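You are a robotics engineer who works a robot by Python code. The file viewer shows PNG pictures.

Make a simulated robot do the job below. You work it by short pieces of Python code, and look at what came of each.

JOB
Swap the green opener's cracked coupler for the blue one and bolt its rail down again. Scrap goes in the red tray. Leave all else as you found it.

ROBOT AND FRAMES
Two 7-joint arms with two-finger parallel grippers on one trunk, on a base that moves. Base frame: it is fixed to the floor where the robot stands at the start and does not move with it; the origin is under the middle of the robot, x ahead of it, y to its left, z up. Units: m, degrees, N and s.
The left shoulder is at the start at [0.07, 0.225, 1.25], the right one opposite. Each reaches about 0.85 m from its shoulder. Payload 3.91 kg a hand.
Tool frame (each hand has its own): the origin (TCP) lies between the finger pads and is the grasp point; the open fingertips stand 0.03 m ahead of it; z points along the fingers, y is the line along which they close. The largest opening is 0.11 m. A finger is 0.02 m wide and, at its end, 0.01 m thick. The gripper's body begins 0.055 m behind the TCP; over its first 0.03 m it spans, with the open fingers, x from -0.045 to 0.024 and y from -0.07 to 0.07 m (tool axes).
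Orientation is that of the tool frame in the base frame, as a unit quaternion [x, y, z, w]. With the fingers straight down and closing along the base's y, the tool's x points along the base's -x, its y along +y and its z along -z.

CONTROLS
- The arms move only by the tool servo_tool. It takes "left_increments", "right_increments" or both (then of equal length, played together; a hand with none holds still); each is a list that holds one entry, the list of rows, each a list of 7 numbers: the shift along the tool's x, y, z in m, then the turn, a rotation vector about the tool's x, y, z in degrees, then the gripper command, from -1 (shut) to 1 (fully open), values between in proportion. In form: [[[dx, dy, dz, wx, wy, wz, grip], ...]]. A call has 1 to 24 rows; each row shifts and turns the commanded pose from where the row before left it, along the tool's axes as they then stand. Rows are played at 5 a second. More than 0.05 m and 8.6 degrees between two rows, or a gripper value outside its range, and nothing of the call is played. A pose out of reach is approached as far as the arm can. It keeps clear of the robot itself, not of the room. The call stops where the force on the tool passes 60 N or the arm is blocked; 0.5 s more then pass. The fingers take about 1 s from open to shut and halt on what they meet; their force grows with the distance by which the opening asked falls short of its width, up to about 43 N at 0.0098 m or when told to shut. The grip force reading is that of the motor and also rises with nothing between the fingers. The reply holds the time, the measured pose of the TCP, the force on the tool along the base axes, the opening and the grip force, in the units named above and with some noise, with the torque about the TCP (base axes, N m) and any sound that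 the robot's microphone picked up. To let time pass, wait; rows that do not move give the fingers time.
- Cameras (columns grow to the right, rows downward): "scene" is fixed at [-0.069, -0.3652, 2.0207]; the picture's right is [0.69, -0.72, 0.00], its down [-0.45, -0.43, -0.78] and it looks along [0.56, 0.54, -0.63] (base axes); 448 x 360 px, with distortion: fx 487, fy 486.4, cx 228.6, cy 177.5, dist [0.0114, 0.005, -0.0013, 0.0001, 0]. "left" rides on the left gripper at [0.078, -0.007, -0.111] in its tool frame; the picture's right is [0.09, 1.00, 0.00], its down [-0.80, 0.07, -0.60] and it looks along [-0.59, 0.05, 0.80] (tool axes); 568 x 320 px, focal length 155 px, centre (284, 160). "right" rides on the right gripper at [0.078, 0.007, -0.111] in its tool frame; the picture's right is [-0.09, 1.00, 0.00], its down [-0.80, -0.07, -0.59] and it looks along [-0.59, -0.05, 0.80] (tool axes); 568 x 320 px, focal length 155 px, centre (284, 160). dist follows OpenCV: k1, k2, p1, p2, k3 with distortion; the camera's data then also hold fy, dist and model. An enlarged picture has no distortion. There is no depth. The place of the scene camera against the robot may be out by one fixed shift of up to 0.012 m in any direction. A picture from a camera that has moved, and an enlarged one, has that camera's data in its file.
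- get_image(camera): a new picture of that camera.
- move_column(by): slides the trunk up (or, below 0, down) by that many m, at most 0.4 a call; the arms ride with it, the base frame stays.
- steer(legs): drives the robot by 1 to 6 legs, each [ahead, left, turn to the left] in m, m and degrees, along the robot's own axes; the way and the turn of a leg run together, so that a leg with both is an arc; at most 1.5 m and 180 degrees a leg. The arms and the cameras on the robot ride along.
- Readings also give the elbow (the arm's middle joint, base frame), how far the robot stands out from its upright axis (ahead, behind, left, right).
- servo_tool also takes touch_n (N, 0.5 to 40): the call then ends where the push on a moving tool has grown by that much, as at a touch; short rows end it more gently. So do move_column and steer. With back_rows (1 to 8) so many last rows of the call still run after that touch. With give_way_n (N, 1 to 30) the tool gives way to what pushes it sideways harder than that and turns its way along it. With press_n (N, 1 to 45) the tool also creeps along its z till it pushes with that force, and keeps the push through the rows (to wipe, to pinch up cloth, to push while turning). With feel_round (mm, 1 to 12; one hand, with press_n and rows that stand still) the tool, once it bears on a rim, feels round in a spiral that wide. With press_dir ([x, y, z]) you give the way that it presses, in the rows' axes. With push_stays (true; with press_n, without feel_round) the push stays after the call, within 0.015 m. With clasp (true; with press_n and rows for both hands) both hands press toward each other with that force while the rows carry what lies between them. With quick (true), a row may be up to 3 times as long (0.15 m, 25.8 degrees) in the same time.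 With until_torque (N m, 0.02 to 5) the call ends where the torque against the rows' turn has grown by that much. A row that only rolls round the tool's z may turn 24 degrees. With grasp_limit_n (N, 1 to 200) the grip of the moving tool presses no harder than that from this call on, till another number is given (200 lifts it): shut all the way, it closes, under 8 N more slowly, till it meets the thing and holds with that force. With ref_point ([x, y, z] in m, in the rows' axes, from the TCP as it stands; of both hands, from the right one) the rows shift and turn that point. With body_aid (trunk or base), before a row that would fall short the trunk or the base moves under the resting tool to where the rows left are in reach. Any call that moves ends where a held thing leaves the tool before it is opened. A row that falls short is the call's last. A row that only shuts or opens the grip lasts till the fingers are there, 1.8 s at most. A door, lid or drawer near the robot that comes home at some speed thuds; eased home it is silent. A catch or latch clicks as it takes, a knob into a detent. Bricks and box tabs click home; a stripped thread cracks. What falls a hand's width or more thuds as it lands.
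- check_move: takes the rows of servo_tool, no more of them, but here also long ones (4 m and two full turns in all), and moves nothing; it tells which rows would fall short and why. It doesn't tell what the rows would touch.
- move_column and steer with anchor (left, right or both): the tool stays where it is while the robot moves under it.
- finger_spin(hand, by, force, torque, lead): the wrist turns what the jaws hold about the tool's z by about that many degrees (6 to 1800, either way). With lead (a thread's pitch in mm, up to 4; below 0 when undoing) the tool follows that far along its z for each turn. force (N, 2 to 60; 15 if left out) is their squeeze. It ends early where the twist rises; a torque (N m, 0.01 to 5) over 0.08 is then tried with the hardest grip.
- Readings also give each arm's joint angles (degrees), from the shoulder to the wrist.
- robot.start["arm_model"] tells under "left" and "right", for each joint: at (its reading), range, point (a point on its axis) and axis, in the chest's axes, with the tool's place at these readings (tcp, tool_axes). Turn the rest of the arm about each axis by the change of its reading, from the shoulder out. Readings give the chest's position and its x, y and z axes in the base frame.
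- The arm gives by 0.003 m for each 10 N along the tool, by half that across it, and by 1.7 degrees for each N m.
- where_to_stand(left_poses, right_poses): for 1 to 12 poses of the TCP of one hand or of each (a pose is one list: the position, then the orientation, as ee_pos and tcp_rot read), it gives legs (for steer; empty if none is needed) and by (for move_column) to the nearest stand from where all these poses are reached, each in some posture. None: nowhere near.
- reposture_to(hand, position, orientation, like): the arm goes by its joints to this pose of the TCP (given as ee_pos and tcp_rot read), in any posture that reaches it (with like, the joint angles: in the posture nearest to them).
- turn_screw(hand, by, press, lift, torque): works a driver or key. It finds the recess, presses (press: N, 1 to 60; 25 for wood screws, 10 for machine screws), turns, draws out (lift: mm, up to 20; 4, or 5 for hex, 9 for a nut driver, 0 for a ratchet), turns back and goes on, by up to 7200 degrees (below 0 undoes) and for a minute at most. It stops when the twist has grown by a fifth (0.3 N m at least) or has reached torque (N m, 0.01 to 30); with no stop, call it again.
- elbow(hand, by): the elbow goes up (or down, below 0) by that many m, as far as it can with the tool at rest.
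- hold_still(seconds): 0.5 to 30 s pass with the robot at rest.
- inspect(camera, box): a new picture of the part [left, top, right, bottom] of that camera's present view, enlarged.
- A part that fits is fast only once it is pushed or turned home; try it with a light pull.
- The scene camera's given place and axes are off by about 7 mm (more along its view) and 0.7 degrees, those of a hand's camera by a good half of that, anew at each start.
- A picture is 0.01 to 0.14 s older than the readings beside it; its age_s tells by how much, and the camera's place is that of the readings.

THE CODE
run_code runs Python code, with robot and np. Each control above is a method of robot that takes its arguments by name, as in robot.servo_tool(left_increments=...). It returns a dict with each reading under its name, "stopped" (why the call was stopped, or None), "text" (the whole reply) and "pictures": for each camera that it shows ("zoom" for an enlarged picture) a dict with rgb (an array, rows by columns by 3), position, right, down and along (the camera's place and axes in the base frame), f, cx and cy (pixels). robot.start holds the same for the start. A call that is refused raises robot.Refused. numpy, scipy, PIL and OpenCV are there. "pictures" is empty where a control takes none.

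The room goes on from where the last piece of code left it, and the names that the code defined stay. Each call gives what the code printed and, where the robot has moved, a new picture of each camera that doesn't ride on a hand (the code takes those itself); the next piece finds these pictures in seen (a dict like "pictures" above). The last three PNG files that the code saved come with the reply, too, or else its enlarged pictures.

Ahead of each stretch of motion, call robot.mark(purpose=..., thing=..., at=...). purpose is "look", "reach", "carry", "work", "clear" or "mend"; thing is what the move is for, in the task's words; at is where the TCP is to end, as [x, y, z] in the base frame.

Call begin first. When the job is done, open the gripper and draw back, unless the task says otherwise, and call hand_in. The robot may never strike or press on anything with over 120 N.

Request:
begin()

```text
The code runs in /workdir/runs/start0.
time: 0.0
left_ee_pos: [0.487, 0.3438, 1.2282]
left_tcp_rot: [0.0, 1.0, -0.001, 0.0]
left_ft_force: [0.5, -0.3, 0.4]
left_moment: [0.01, 0.01, -0.02]
left_opening: 0.1101
left_grip_force: 0.1
left_joint angles: [-22.9, 145.5, 28.1, 88.3, -83.0, 49.5, 117.2]
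left_elbow: [0.1865, 0.3866, 1.4751]
right_ee_pos: [0.504, -0.0906, 1.1756]
right_tcp_rot: [0.0, 1.0, -0.001, -0.001]
right_ft_force: [0.8, -0.5, -0.8]
right_moment: [-0.01, 0.0, 0.03]
right_opening: 0.11
right_grip_force: 0.0
right_joint angles: [131.8, 18.5, -114.5, 87.0, -83.7, 39.4, 152.0]
right_elbow: [0.2919, -0.303, 1.437]
trunk travel left (down, up): [-0.745, 0.195]
robot x, y, heading: [0.0002, 0.0002, 0.1]
stands out: [0.555, 0.265, 0.467, 0.377]
chest position: [0.0049, 0.0014, 1.249]
chest axes: [[1.0, 0.0, -0.0041], [0.0, 1.0, -0.001], [0.0041, 0.001, 1.0]]
at 0 s; pictures: scene
```

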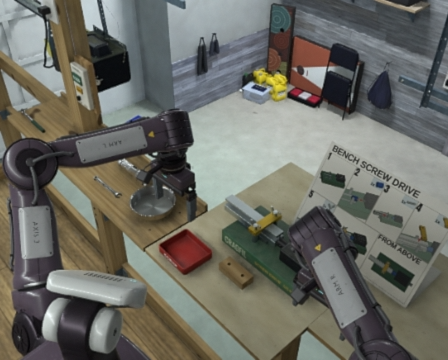

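```python
from PIL import Image
import cv2
print(robot.start.keys())
print(robot.start['arm_model'])
def save(p,name,scale=1):
    im=Image.fromarray(np.asarray(p['rgb']).astype(np.uint8))
    if scale!=1: im=im.resize((int(im.width*scale),int(im.height*scale)),Image.LANCZOS)
    im.save(name)
for c in ['scene','left','right']:
    r=robot.get_image(camera=c)
    p=r['pictures'][c]
    print({k:v for k,v in p.items() if k!='rgb'})
    save(p,c+'.png',2.5)
```

```text
dict_keys(['stopped', 'text', 'time', 'left_ee_pos', 'left_tcp_rot', 'left_ft_force', 'left_moment', 'left_opening', 'left_grip_force', 'left_joint angles', 'left_elbow', 'right_ee_pos', 'right_tcp_rot', 'right_ft_force', 'right_moment', 'right_opening', 'right_grip_force', 'right_joint angles', 'right_elbow', 'trunk travel left (down, up)', 'robot x, y, heading', 'stands out', 'chest position', 'chest axes', 'pictures', 'arm_model'])
{'left': {'at': [-22.95, 145.52, 28.11, 88.35, -82.99, 49.53, 117.24], 'range': [[-66.0, 170.0], [-23.0, 147.0], [-147.0, 147.0], [2.0, 144.0], [-84.0, 84.0], [-115.0, 115.0], [-172.0, 172.0]], 'point': [[0.0648, 0.1538, 0.0006], [0.0648, 0.2238, 0.0007], [0.0935, 0.2747, 0.0692], [0.1786, 0.3856, 0.2271], [0.4482, 0.2912, 0.2216], [0.4747, 0.3419, 0.1732], [0.4751, 0.342, 0.1182]], 'axis': [[0.0, -1.0, -0.001], [0.9225, 0.0004, -0.3861], [-0.3183, -0.5653, -0.761], [0.2419, 0.7277, -0.6418], [-0.2917, -0.5763, -0.7634], [-0.889, 0.4579, -0.006], [-0.0073, -0.001, 1.0]], 'slides': [False, False, False, False, False, False, False], 'tcp': [0.4761, 0.3421, -0.0168], 'tool_axes': [[-1.0, 0.0002, -0.0073], [0.0002, 1.0, 0.001], [0.0073, 0.001, -1.0]]}, 'right': {'at': [131.77, 18.51, -114.48, 86.99, -83.72, 39.4, 152.04], 'range': [[-66.0, 170.0], [-23.0, 147.0], [-147.0, 147.0],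 [2.0, 144.0], [-84.0, 84.0], [-115.0, 115.0], [-172.0, 172.0]], 'point': [[0.0648, -0.1562, 0.0003], [0.0648, -0.2262, 0.0002], [0.1282, -0.2548, 0.0573], [0.286, -0.3044, 0.1883], [0.4502, -0.0707, 0.1782], [0.4926, -0.093, 0.1205], [0.493, -0.093, 0.0655]], 'axis': [[0.0, -1.0, -0.001], [0.6693, 0.0007, -0.743], [0.7046, -0.3181, 0.6343], [-0.5113, 0.3923, 0.7646], [0.6778, -0.3629, 0.6394], [0.4693, 0.8831, 0.0037], [0.0071, 0.0004, -1.0]], 'slides': [False, False, False, False, False, False, False], 'tcp': [0.494, -0.093, -0.0695], 'tool_axes': [[-1.0, 0.0004, -0.0071], [0.0004, 1.0, 0.0004], [0.0071, 0.0004, -1.0]]}}
{'position': array([-0.069 , -0.3652,  2.0207]), 'right': array([ 0.6905, -0.7234,  0.    ]), 'down': array([-0.4527, -0.4321, -0.7799]), 'along': array([ 0.5642,  0.5385, -0.6259]), 'f': 487.0, 'cx': 228.6, 'cy': 177.5, 'fy': 486.4, 'dist': array([ 0.0114,  0.005 , -0.0013,  0.0001,  0.    ]), 'model': 'radial', 'age_s': 0.111}
{'position': array([0.409 , 0.3371, 1.3401]), 'right': array([-8.750e-02,  9.961e-01, -1.000e-04]), 'down': array([0.8008, 0.0703, 0.5948]), 'along': array([ 0.5926,  0.052 , -0.8039]), 'f': 154.9, 'cx': 284.0, 'cy': 160.0, 'age_s': 0.107}
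{'position': array([ 0.4256, -0.0844,  1.2871]), 'right': array([ 0.0881,  0.9961, -0.002 ]), 'down': array([ 0.8015, -0.0697,  0.5939]), 'along': array([ 0.5914, -0.0539, -0.8046]), 'f': 154.9, 'cx': 284.0, 'cy': 160.0, 'age_s': 0.118}
at 0 s; pictures: scene.png, left.png, right.png
```

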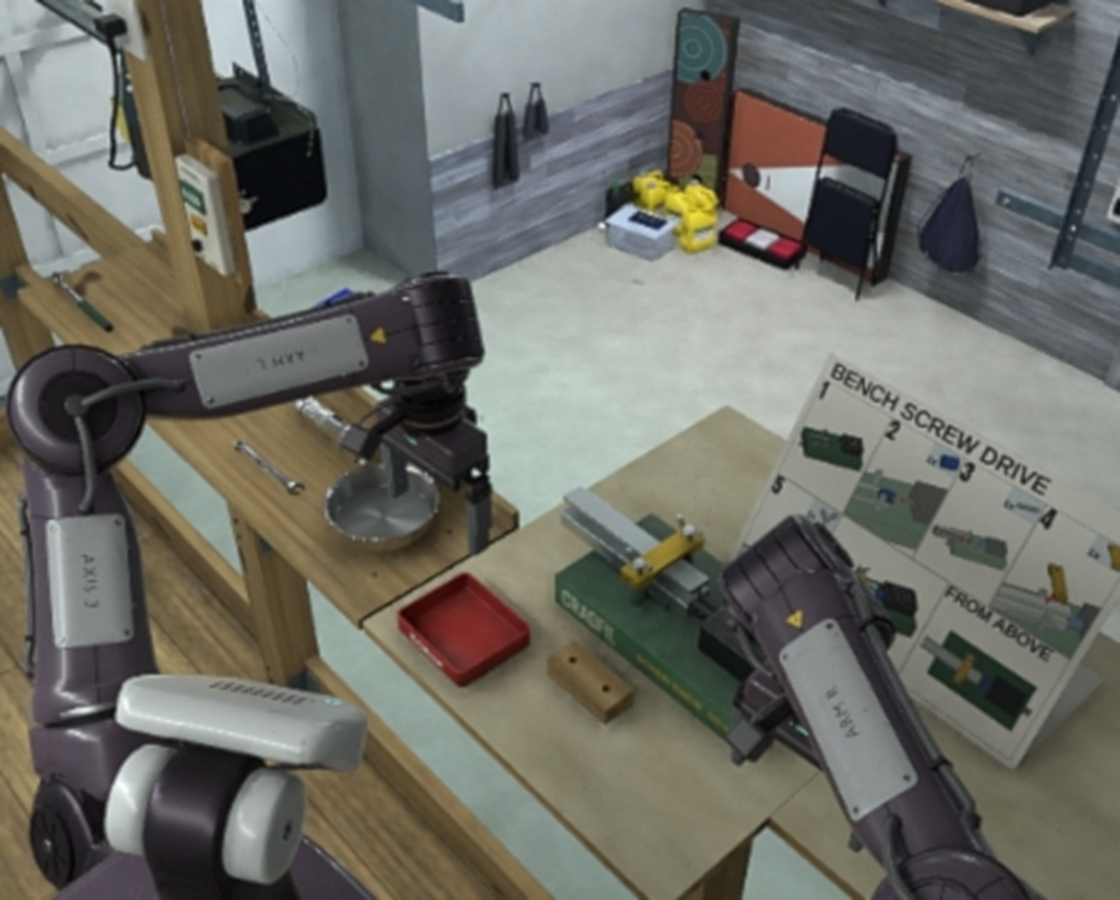

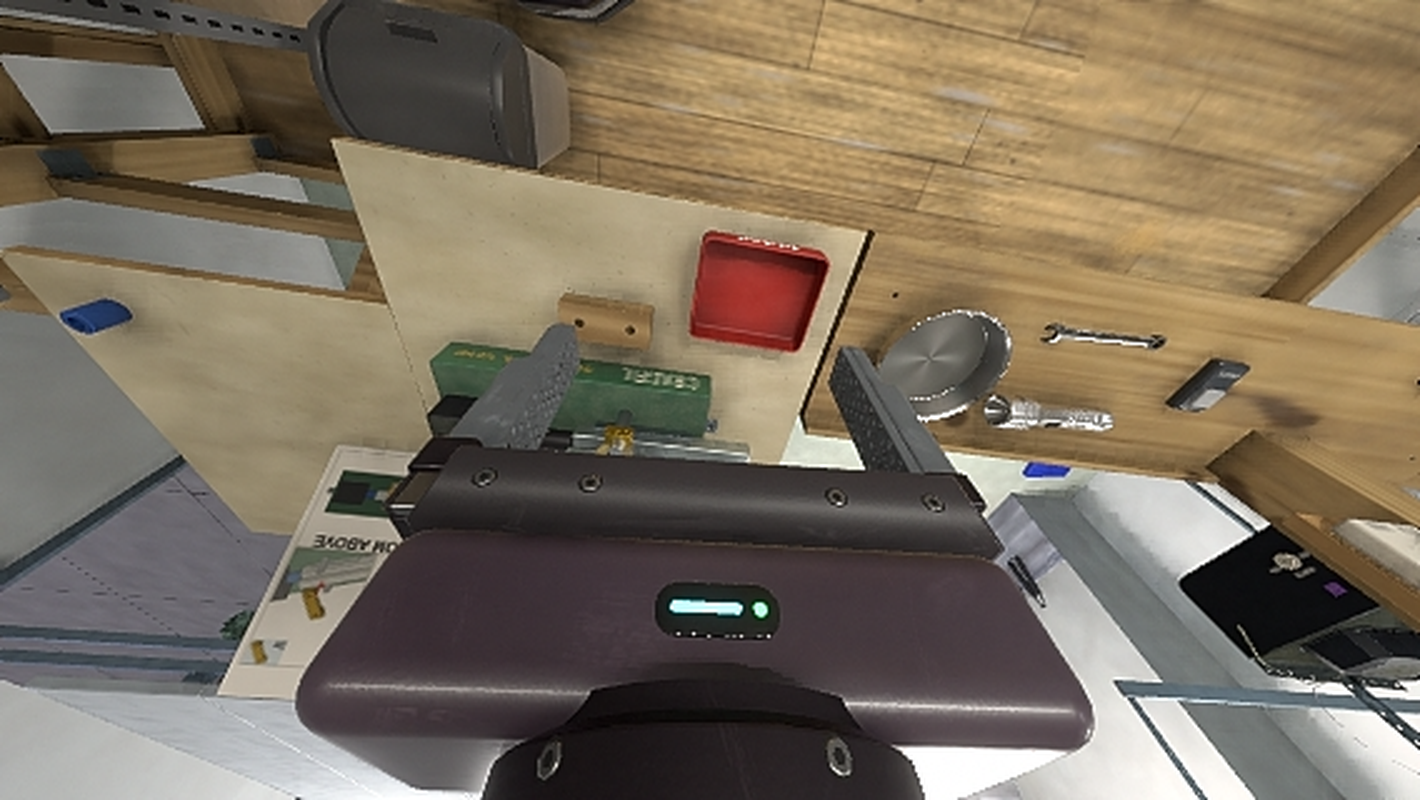

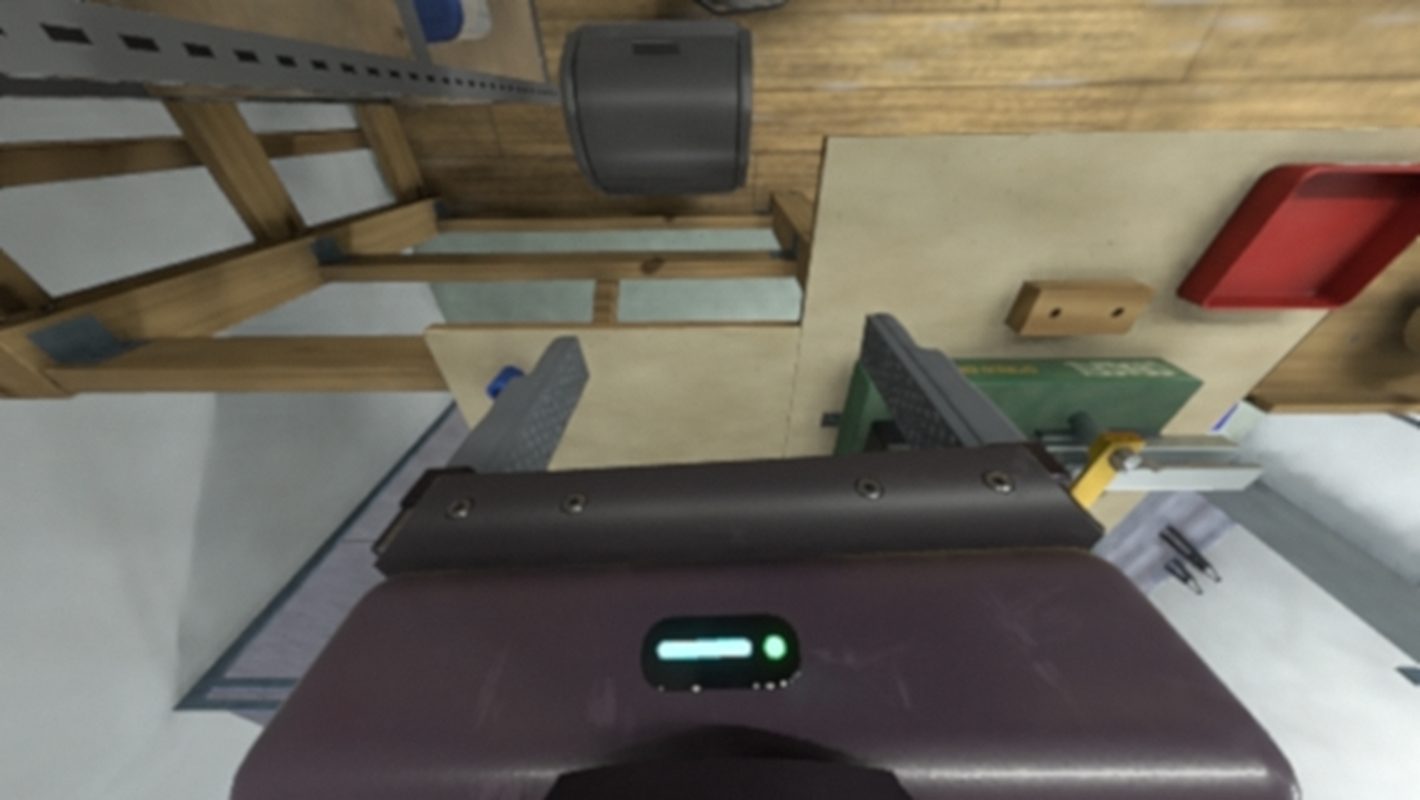

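```python
def insp(c,box,name,scale=1):
    r=robot.inspect(camera=c,box=box)
    p=r['pictures']['zoom']
    print(name,p['rgb'].shape,{k:(np.round(v,4) if not isinstance(v,str) else v) for k,v in p.items() if k!='rgb'})
    save(p,name,scale)
    return p
z1=insp('scene',[295,135,448,310],'z1.png',2)
z2=insp('scene',[215,185,315,275],'z2.png',2)
z3=insp('scene',[238,200,298,250],'z3.png',2)
```

```text
z1.png (358, 448, 3) {'position': array([-0.069 , -0.3652,  2.0207]), 'right': array([ 0.6905, -0.7234,  0.    ]), 'down': array([-0.4527, -0.4321, -0.7799]), 'along': array([ 0.5642,  0.5385, -0.6259]), 'f': np.float64(996.2), 'cx': np.float64(-25.0), 'cy': np.float64(86.9), 'age_s': np.float64(0.111)}
z2.png (358, 448, 3) {'position': array([-0.069 , -0.3652,  2.0207]), 'right': array([ 0.6905, -0.7234,  0.    ]), 'down': array([-0.4527, -0.4321, -0.7799]), 'along': array([ 0.5642,  0.5385, -0.6259]), 'f': np.float64(1936.0), 'cx': np.float64(79.3), 'cy': np.float64(-29.9), 'age_s': np.float64(0.111)}
z3.png (358, 448, 3) {'position': array([-0.069 , -0.3652,  2.0207]), 'right': array([ 0.6905, -0.7234,  0.    ]), 'down': array([-0.4527, -0.4321, -0.7799]), 'along': array([ 0.5642,  0.5385, -0.6259]), 'f': np.float64(3482.9), 'cx': np.float64(-58.0), 'cy': np.float64(-161.3), 'age_s': np.float64(0.111)}
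at 0 s; pictures: z1.png, z2.png, z3.png
```

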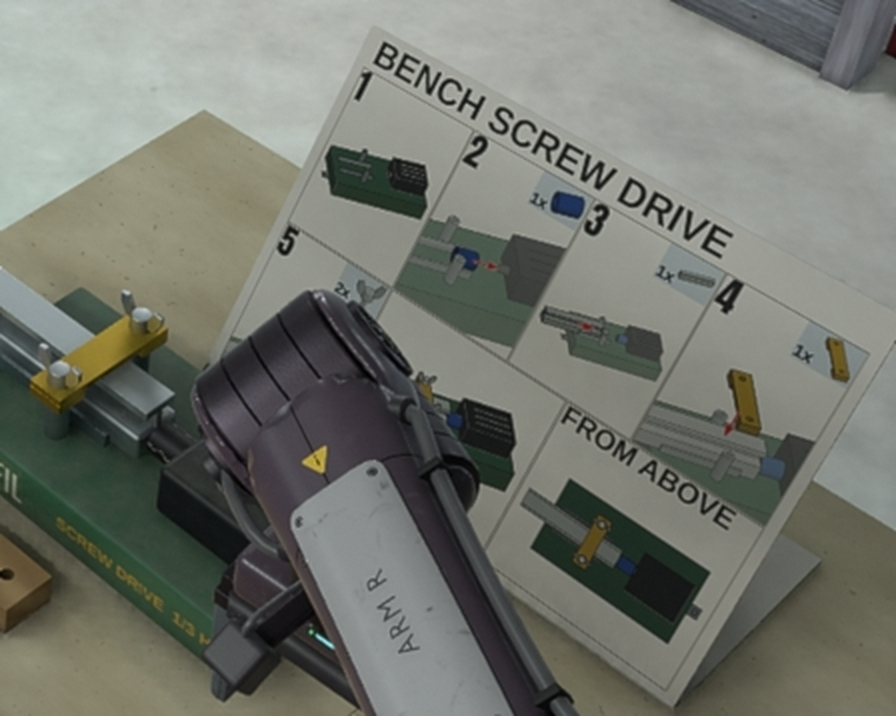

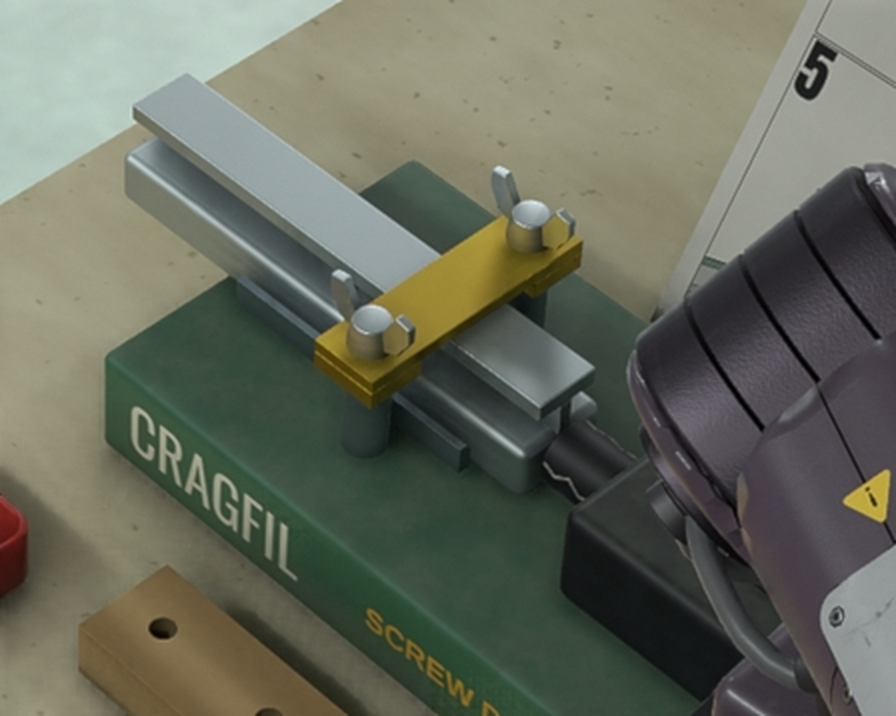

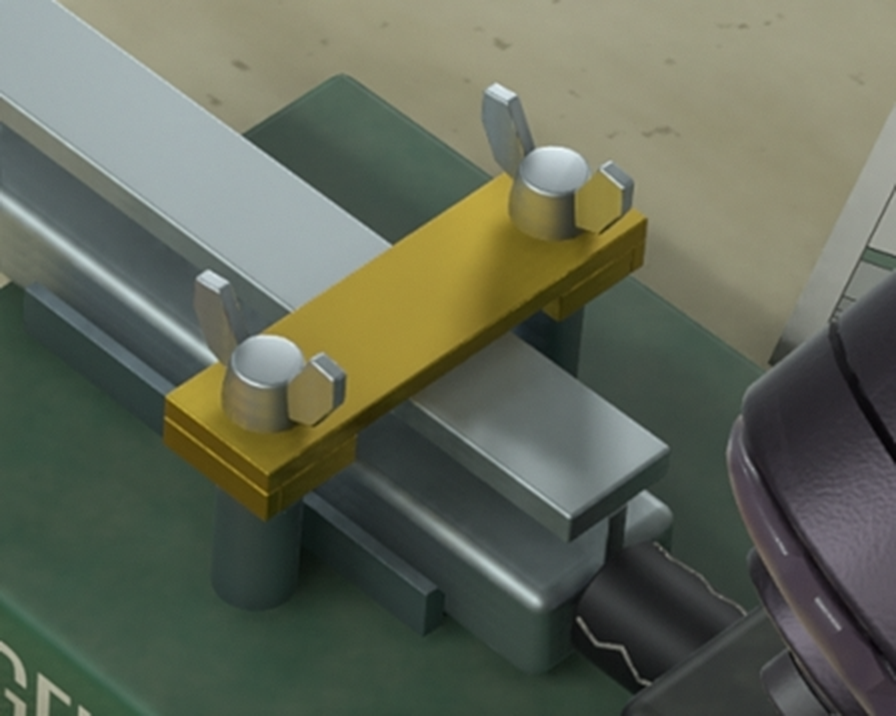

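```python
z1=insp('scene',[312,150,372,198],'z1.png',2.5)
z2=insp('scene',[332,168,392,228],'z2.png',2.5)
z3=insp('scene',[365,190,445,260],'z3.png',2.5)
```

```text
z1.png (358, 448, 3) {'position': array([-0.069 , -0.3652,  2.0207]), 'right': array([ 0.6905, -0.7234,  0.    ]), 'down': array([-0.4527, -0.4321, -0.7799]), 'along': array([ 0.5642,  0.5385, -0.6259]), 'f': np.float64(3632.5), 'cx': np.float64(-621.3), 'cy': np.float64(204.9), 'age_s': np.float64(0.111)}
z2.png (358, 448, 3) {'position': array([-0.069 , -0.3652,  2.0207]), 'right': array([ 0.6905, -0.7234,  0.    ]), 'down': array([-0.4527, -0.4321, -0.7799]), 'along': array([ 0.5642,  0.5385, -0.6259]), 'f': np.float64(2904.0), 'cx': np.float64(-570.9), 'cy': np.float64(56.5), 'age_s': np.float64(0.111)}
z3.png (358, 448, 3) {'position': array([-0.069 , -0.3652,  2.0207]), 'right': array([ 0.6905, -0.7234,  0.    ]), 'down': array([-0.4527, -0.4321, -0.7799]), 'along': array([ 0.5642,  0.5385, -0.6259]), 'f': np.float64(2493.0), 'cx': np.float64(-677.6), 'cy': np.float64(-64.3), 'age_s': np.float64(0.111)}
at 0 s; pictures: z1.png, z2.png, z3.png
```

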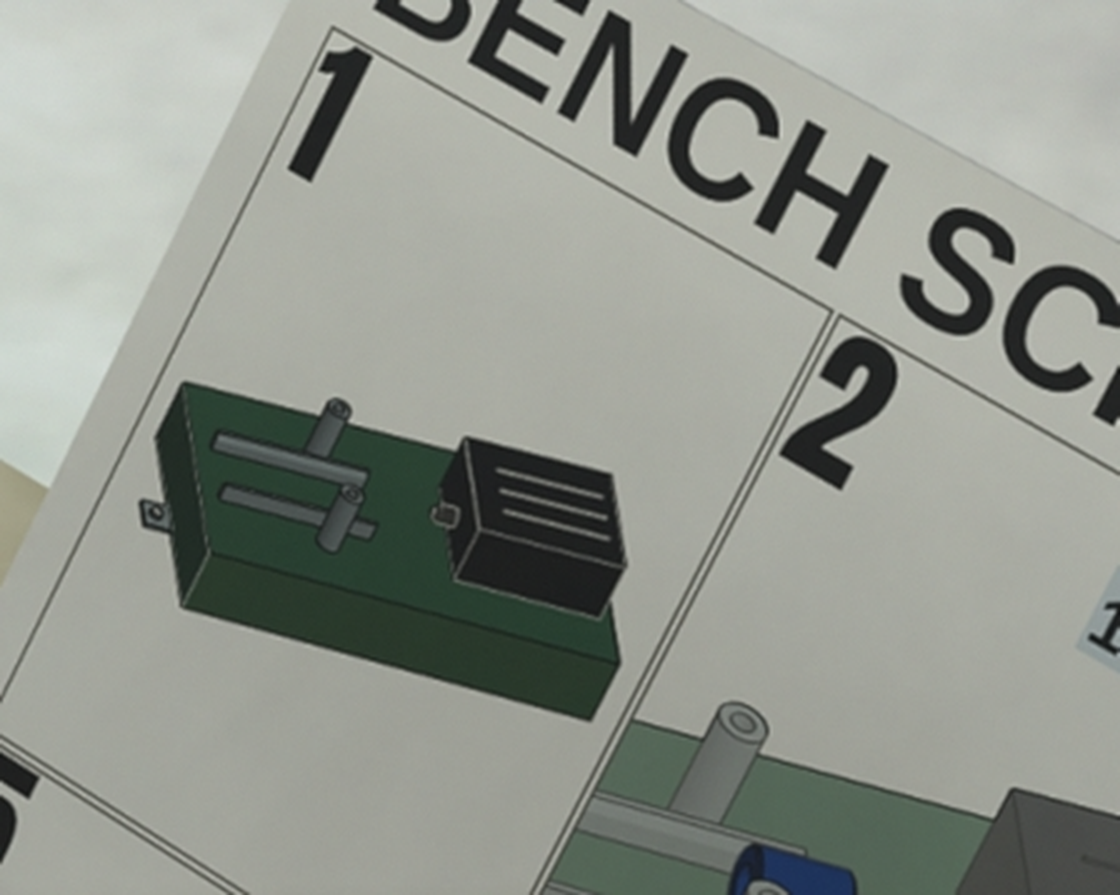

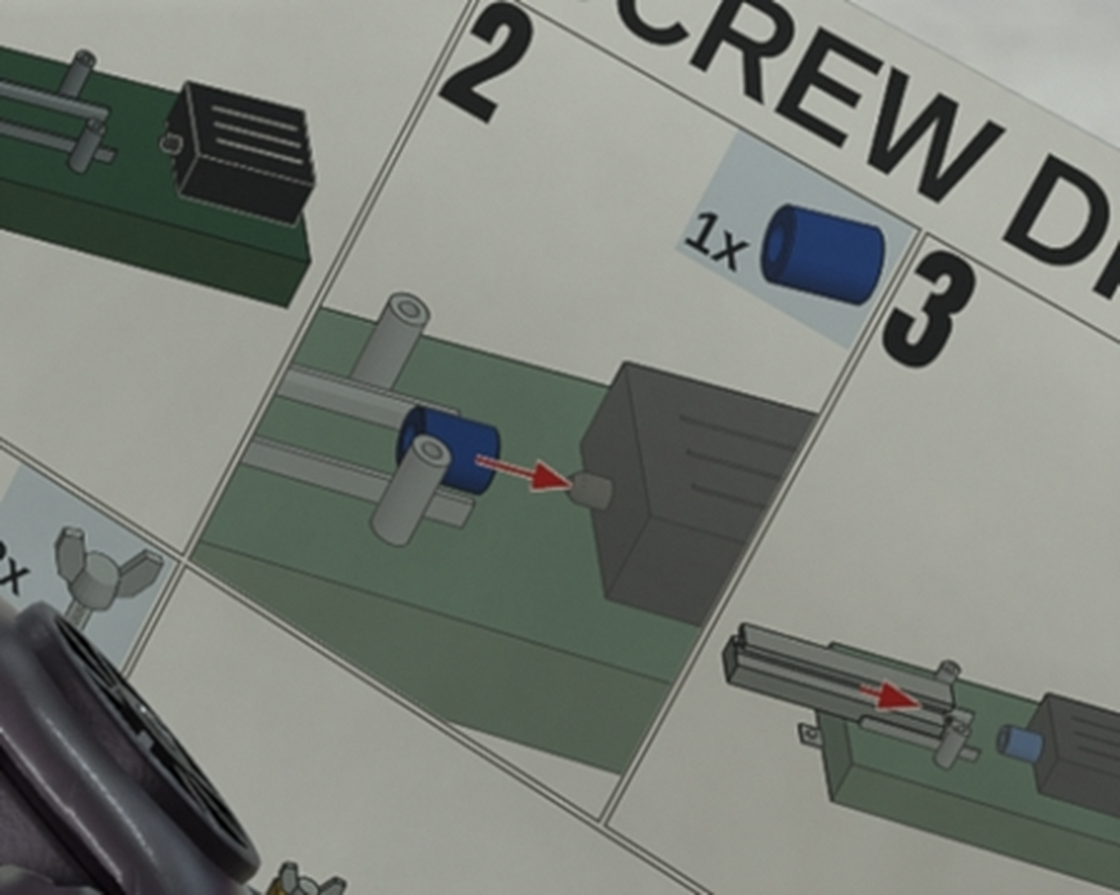

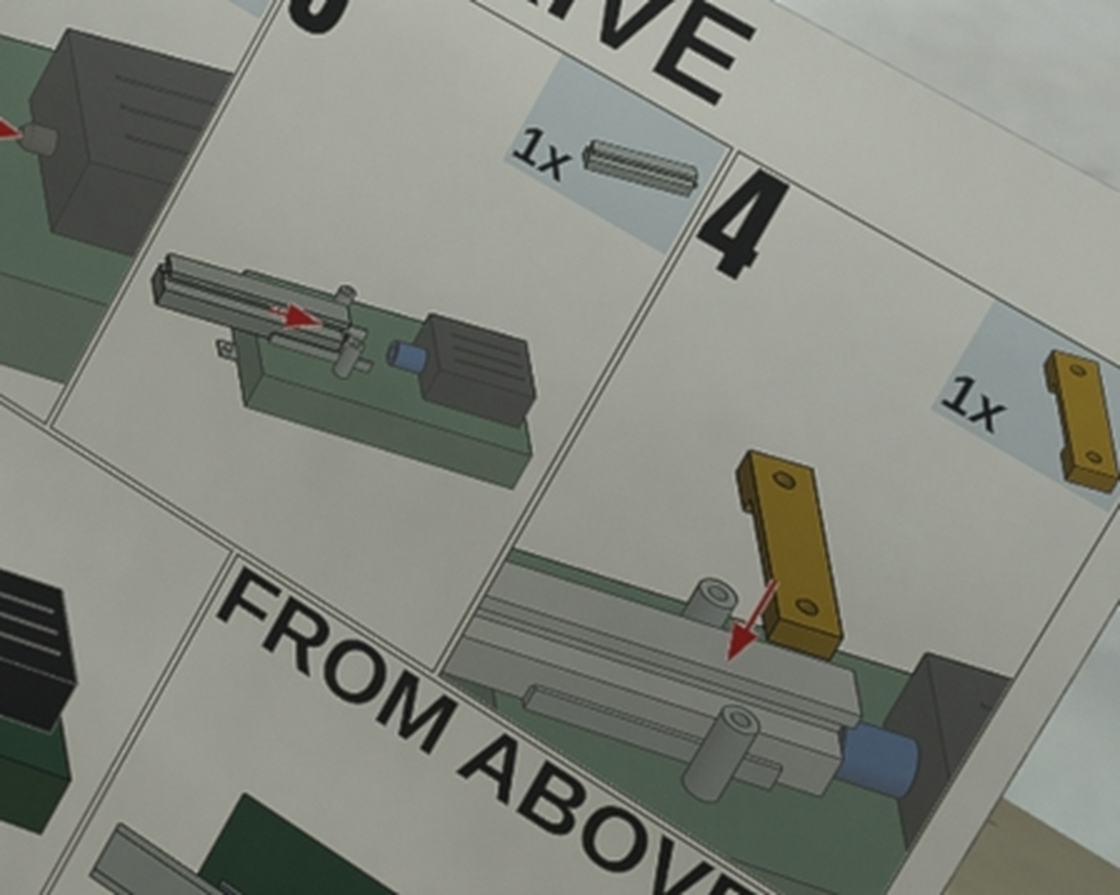

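```python
z1=insp('scene',[365,240,425,298],'z1.png',2.5)
z2=insp('left',[10,108,70,144],'z2.png',2)
z3=insp('right',[170,130,240,175],'z3.png',2)
```

```text
z1.png (358, 448, 3) {'position': array([-0.069 , -0.3652,  2.0207]), 'right': array([ 0.6905, -0.7234,  0.    ]), 'down': array([-0.4527, -0.4321, -0.7799]), 'along': array([ 0.5642,  0.5385, -0.6259]), 'f': np.float64(3007.3), 'cx': np.float64(-801.9), 'cy': np.float64(-386.5), 'age_s': np.float64(0.111)}
z2.png (320, 568, 3) {'position': array([0.409 , 0.3371, 1.3401]), 'right': array([-8.750e-02,  9.961e-01, -1.000e-04]), 'down': array([0.8008, 0.0703, 0.5948]), 'along': array([ 0.5926,  0.052 , -0.8039]), 'f': np.float64(1377.0), 'cx': np.float64(2452.9), 'cy': np.float64(462.2), 'age_s': np.float64(0.107)}
z3.png (320, 568, 3) {'position': array([ 0.4256, -0.0844,  1.2871]), 'right': array([ 0.0881,  0.9961, -0.002 ]), 'down': array([ 0.8015, -0.0697,  0.5939]), 'along': array([ 0.5914, -0.0539, -0.8046]), 'f': np.float64(1101.6), 'cx': np.float64(845.8), 'cy': np.float64(213.3), 'age_s': np.float64(0.118)}
at 0 s; pictures: z1.png, z2.png, z3.png
```

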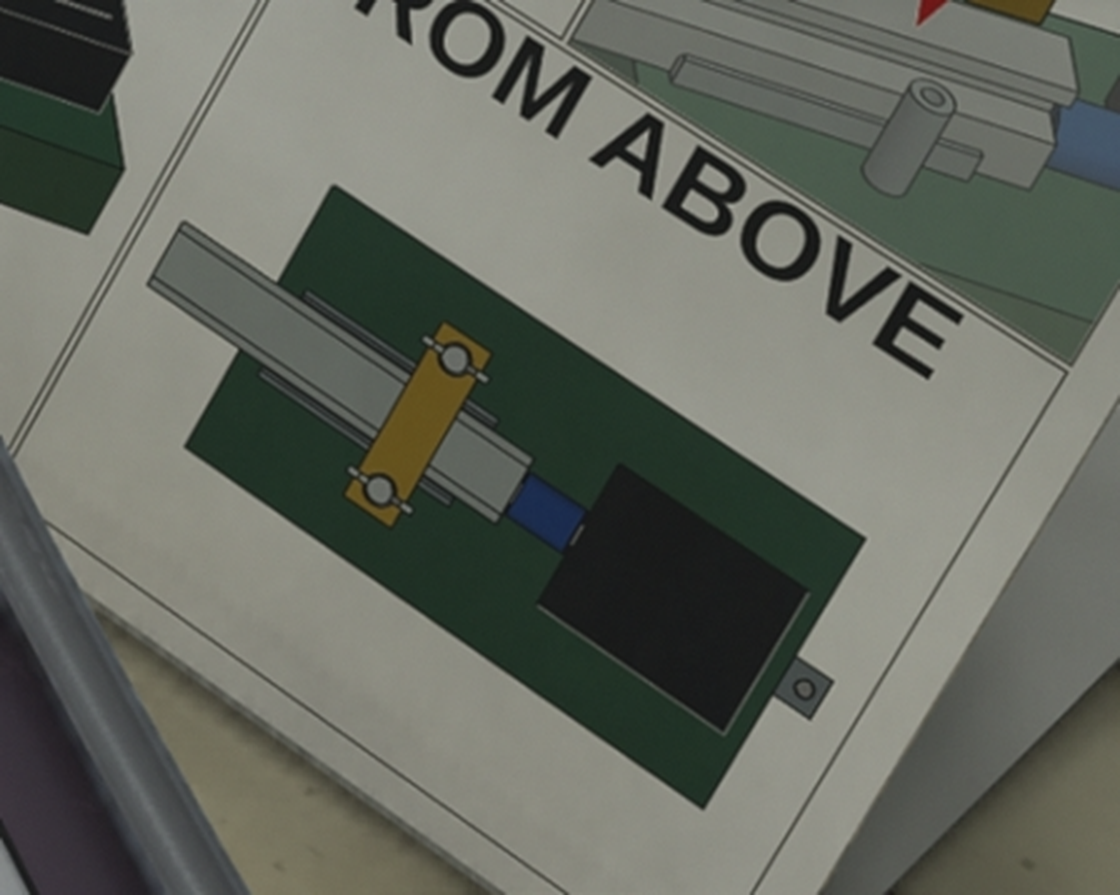

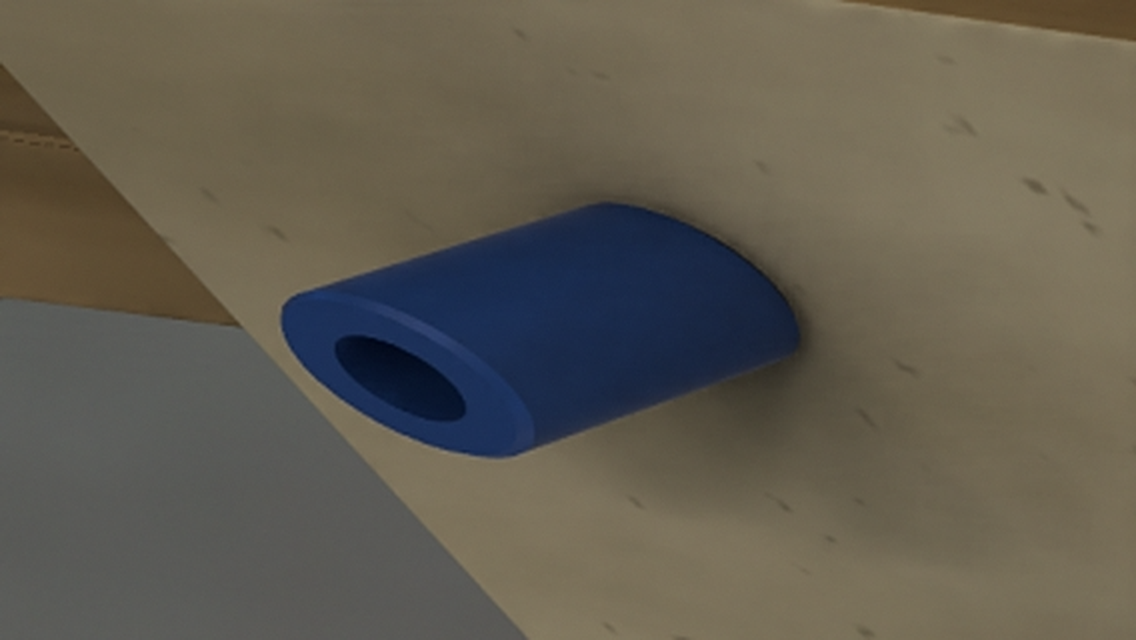

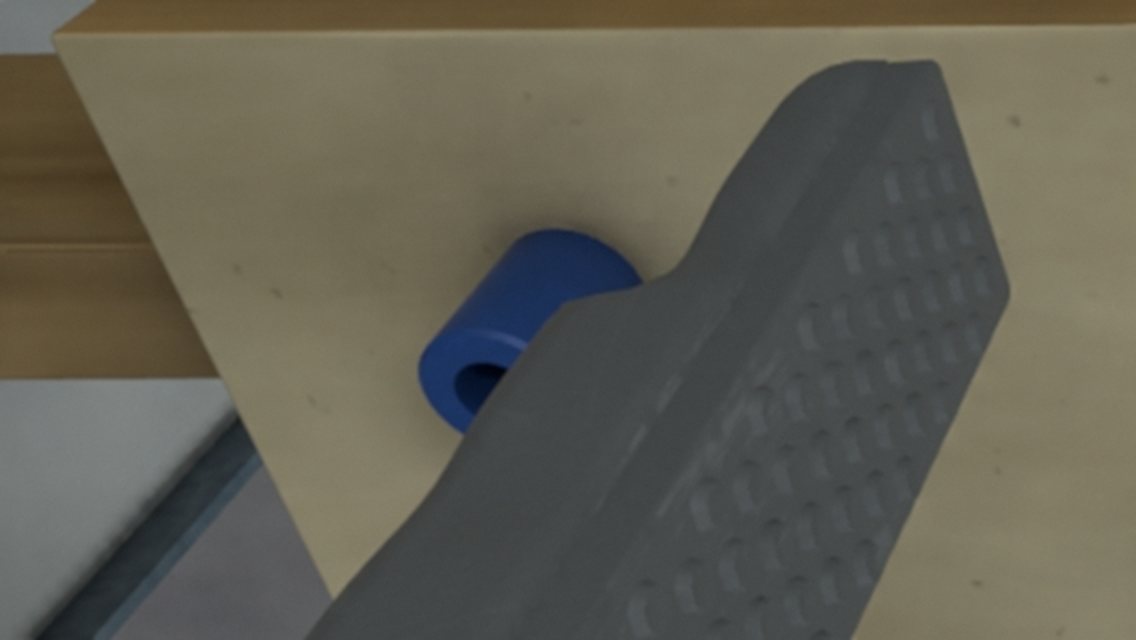

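```python
from PIL import ImageDraw
from scipy.spatial.transform import Rotation as R, Slerp
P={}
def grid(p,name,scale=2,step=50):
    im=Image.fromarray(np.asarray(p['rgb']).astype(np.uint8))
    im=im.resize((int(im.width*scale),int(im.height*scale)),Image.BICUBIC)
    im.save(name)
def Z(c,box,key,scale=2):
    r=robot.inspect(camera=c,box=[float(b) for b in box])
    p=dict(r['pictures']['zoom']); p['scale']=scale; p['cam']=c
    P[key]=p
    grid(p,key+'.png',scale)
    return p
def ray(p,u,v,scaled=True):
    if isinstance(p,str): p=P[p]
    s=p.get('scale',1) if scaled else 1
    u=u/s; v=v/s
    x=(u-p['cx'])/p['f']; y=(v-p['cy'])/p.get('fy',p['f'])
    d=p['along']+x*p['right']+y*p['down']
    return np.array(p['position']),d/np.linalg.norm(d)
def tri(*obs):
    A=np.zeros((3,3));b=np.zeros(3);rs=[ray(*o) for o in obs]
    for o,d in rs:
        M=np.eye(3)-np.outer(d,d);A+=M;b+=M@o
    x=np.linalg.solve(A,b)
    return np.round(x,4),[round(float(np.linalg.norm(np.cross(x-o,d))),4) for o,d in rs]
def onz(p,u,v,z):
    o,d=ray(p,u,v);return np.round(o+d*(z-o[2])/d[2],4)
def proj(p,X):
    if isinstance(p,str): p=P[p]
    q=np.asarray(X)-p['position'];s=p.get('scale',1)
    return np.stack([(p['cx']+p['f']*(q@p['right'])/(q@p['along']))*s,(p['cy']+p.get('fy',p['f'])*(q@p['down'])/(q@p['along']))*s],-1)
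Z('scene',[205,190,325,300],'s0',3)
Z('left',[165,105,315,190],'l0',2.5)
Z('right',[370,105,520,205],'r0',2.5)
```

```text
at 0 s; pictures: s0.png, l0.png, r0.png
```

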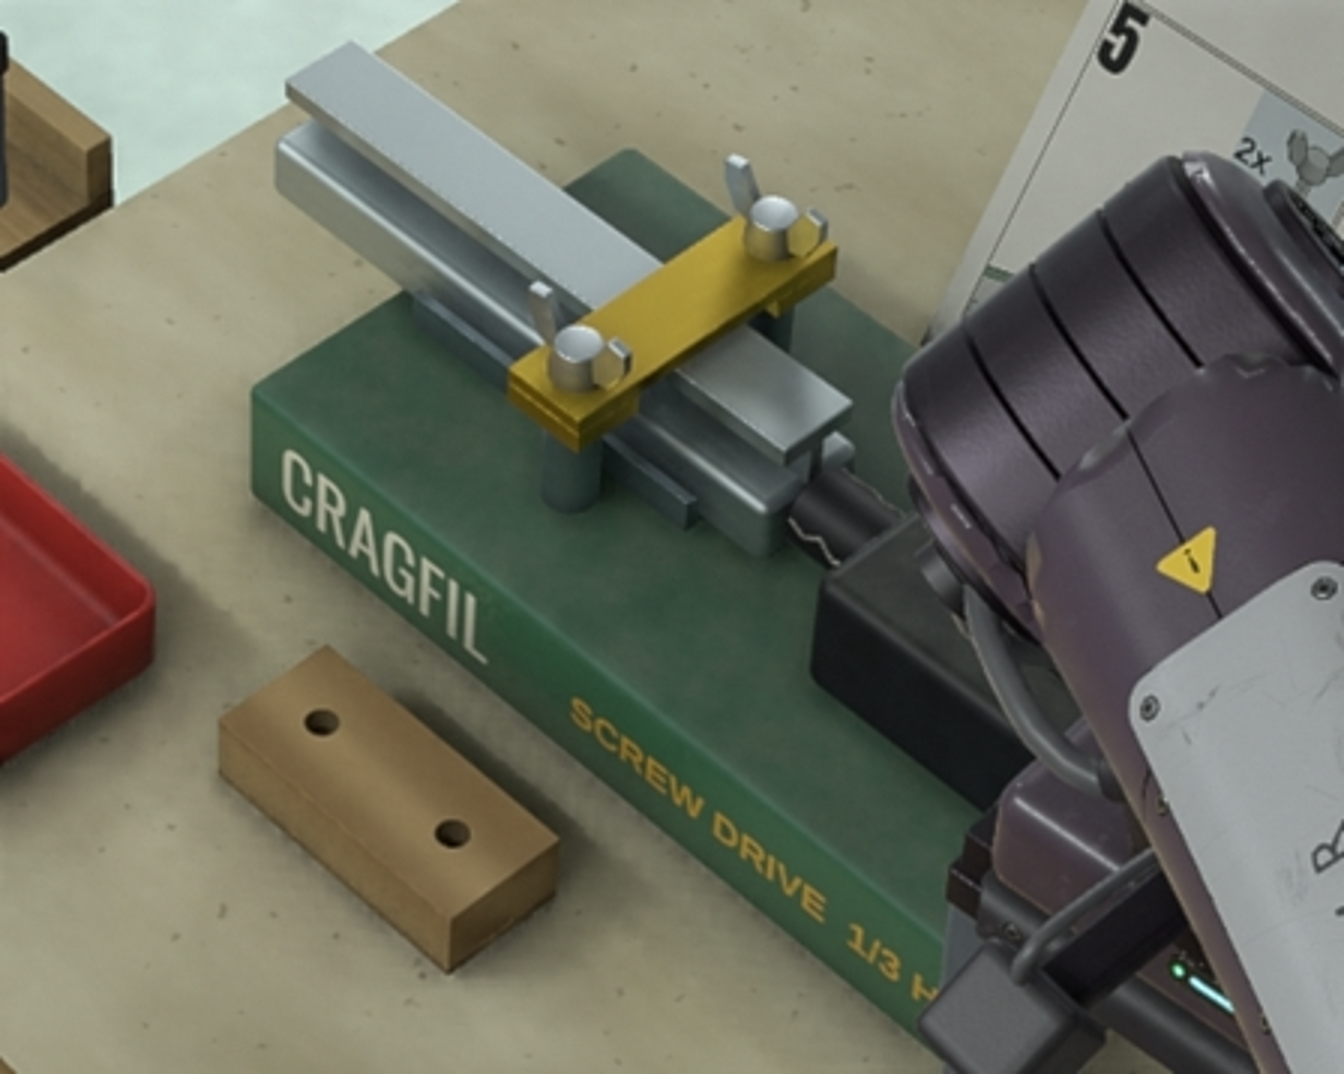

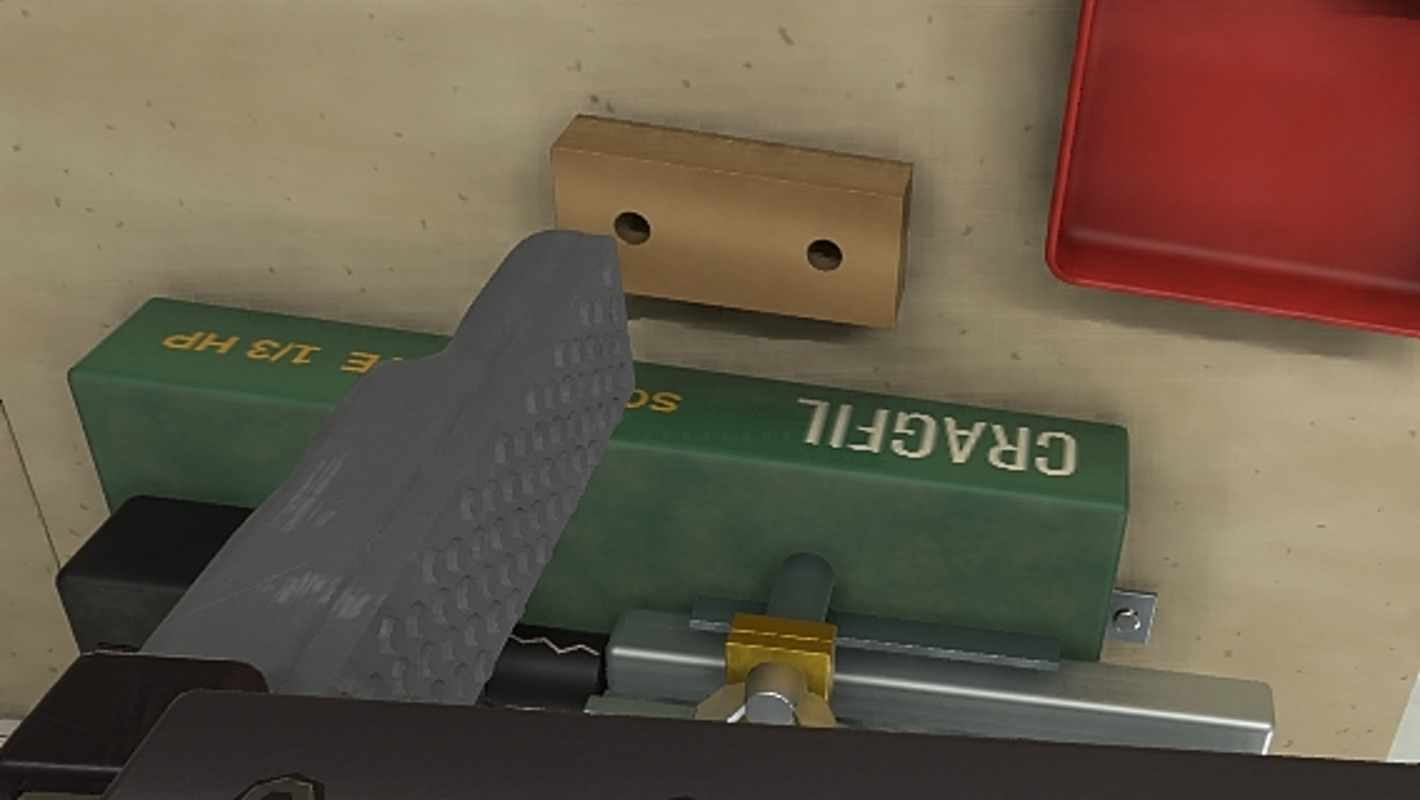

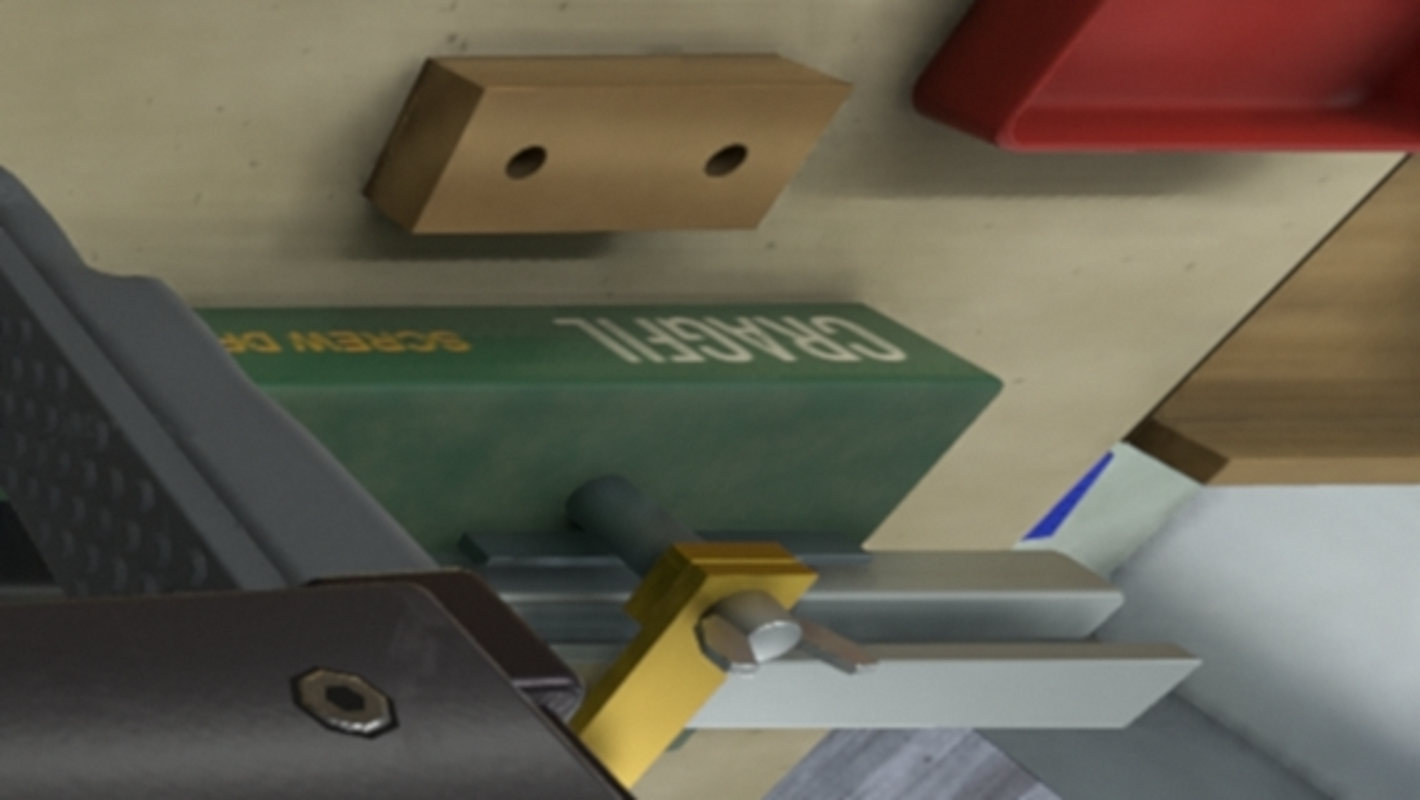

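```python
F={
'holeL':[('s0',321,722),('l0',824.5,255),('r0',726,160)],
'holeR':[('s0',452,833),('l0',632,228.5),('r0',526,162)],
'blk_top_nearL':[('s0',219,721),('l0',905,196),('r0',851,84)],
'blk_top_nearR':[('s0',451,921),('l0',553,147),('r0',484,87)],
'blk_top_farL':[('s0',327,646),('l0',894,327),('r0',757,229)],
'blk_bot_nearR':[('s0',450,973),('l0',579,114),('r0',429,58)],
'blk_bot_nearL':[('s0',220,773),('l0',913,163),('r0',777,55)],
'base_top_nearL':[('s0',252,389),('l0',1127,507),('r0',1002,381)],
'base_bot_nearL':[('s0',252,494),('l0',1128,428),('r0',862,304)],
'screw1':[('s0',578,343),('l0',771,709),('r0',774,641)],
'clamp_top_nearL':[('s0',509,369),('l0',832,654),('r0',818,575)],
'clamp_top_nearR':[('s0',579,420),('l0',725,644),('r0',709,575)],
'rail_top_nearL':[('s0',286,81),('r0',1201,660)],
'rail_top_farL':[('s0',352,41),('r0',1125,727)],
'rail_low_nearL':[('s0',277,146),('l0',1273,724),('r0',1123,596)],
'rail_top_nearR':[('s0',786,451),('l0',586,712)],
}
for k,v in F.items():
    print(k,tri(*v), tri(*v[1:]) if len(v)==3 else '')
```

```text
holeL (array([0.6016, 0.2697, 0.9613]), [0.0035, 0.0017, 0.003]) (array([0.6024, 0.2681, 0.9593]), [0.0013, 0.0013])
holeR (array([0.5984, 0.2154, 0.9599]), [0.0032, 0.0018, 0.0032]) (array([0.5992, 0.2138, 0.9579]), [0.0017, 0.0017])
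blk_top_nearL (array([0.582 , 0.2924, 0.9602]), [0.0032, 0.0017, 0.0028]) (array([0.5826, 0.291 , 0.9584]), [0.0013, 0.0013])
blk_top_nearR (array([0.5761, 0.1958, 0.9581]), [0.0028, 0.0021, 0.0033]) (array([0.5768, 0.1944, 0.9562]), [0.0022, 0.0022])
blk_top_farL (array([0.624 , 0.2891, 0.9614]), [0.0031, 0.0012, 0.0024]) (array([0.6247, 0.2878, 0.9597]), [0.0007, 0.0007])
blk_bot_nearR (array([0.576 , 0.1958, 0.9349]), [0.0029, 0.0018, 0.0032]) (array([0.5766, 0.1945, 0.9328]), [0.0019, 0.0019])
blk_bot_nearL (array([0.5818, 0.292 , 0.9378]), [0.0033, 0.0017, 0.0028]) (array([0.5825, 0.2906, 0.9359]), [0.0013, 0.0013])
base_top_nearL (array([0.6683, 0.3626, 0.984 ]), [0.0042, 0.002, 0.0026]) (array([0.6687, 0.3608, 0.9821]), [0.0001, 0.0001])
base_bot_nearL (array([0.6681, 0.3627, 0.9392]), [0.0037, 0.0015, 0.0024]) (array([0.6688, 0.3612, 0.9375]), [0.0003, 0.0003])
screw1 (array([0.7032, 0.2649, 1.0458]), [0.0031, 0.0022, 0.0017]) (array([0.7033, 0.2635, 1.0444]), [0.001, 0.001])
clamp_top_nearL (array([0.6913, 0.2803, 1.0337]), [0.0029, 0.0017, 0.0018]) (array([0.6916, 0.279 , 1.0324]), [0.0007, 0.0007])
clamp_top_nearR (array([0.6892, 0.2509, 1.0341]), [0.0033, 0.0015, 0.0022]) (array([0.6897, 0.2494, 1.0325]), [0.0002, 0.0002])
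rail_top_nearL (array([0.7492, 0.429 , 1.0227]), [0.0002, 0.0002]) 
rail_top_farL (array([0.7781, 0.4266, 1.0233]), [0.0008, 0.0008]) 
rail_low_nearL (array([0.7344, 0.4153, 1.0079]), [0.0045, 0.0035, 0.0024]) (array([0.7344, 0.4131, 1.0066]), [0.0018, 0.0018])
rail_top_nearR (array([0.7249, 0.2055, 1.0292]), [0.0014, 0.0014])
at 0 s; pictures: none, as the robot has not moved
```

```python
for k,(u,v,z) in {'screw1':(578,343,1.0458),'screw2':(773,214,1.0458),'clamp nL':(509,369,1.034),'clamp nR':(579,420,1.034),'clamp fR':(836,246,1.034),
 'rail nL':(286,81,1.028),'rail fL':(352,41,1.028),'rail nR':(786,451,1.028),'rail fR':(852,402,1.028),'base nL':(252,389,.984),'base fL':(630,147,.984),
 'post1 base':(570,490,.984),'guide R bot':(686,529,.984),'guide L bot':(414,320,.984),'rail low bot nR':(760,560,.984),'motor bot nL':(811,676,.984)}.items():
    print(k,onz('s0',u,v,z))
Z('scene',[243,203,288,239],'s1',3)
Z('right',[425,165,480,200],'r1',2.5)
Z('left',[205,155,265,188],'l1',2.5)
```

```text
screw1 [0.7053 0.2684 1.0458]
screw2 [0.7875 0.2624 1.0458]
clamp nL [0.6925 0.2836 1.034 ]
clamp nR [0.6909 0.2549 1.034 ]
clamp fR [0.8    0.2472 1.034 ]
rail nL [0.7446 0.4248 1.028 ]
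rail fL [0.7731 0.423  1.028 ]
rail nR [0.7275 0.2069 1.028 ]
rail fR [0.7564 0.2056 1.028 ]
base nL [0.6701 0.3677 0.984 ]
base fL [0.8345 0.3562 0.984 ]
post1 base [0.7054 0.2689 0.984 ]
guide R bot [0.7172 0.2334 0.984 ]
guide L bot [0.7267 0.3523 0.984 ]
rail low bot nR [0.7228 0.2095 0.984 ]
motor bot nL [0.6979 0.1699 0.984 ]
at 0 s; pictures: s1.png, r1.png, l1.png
```

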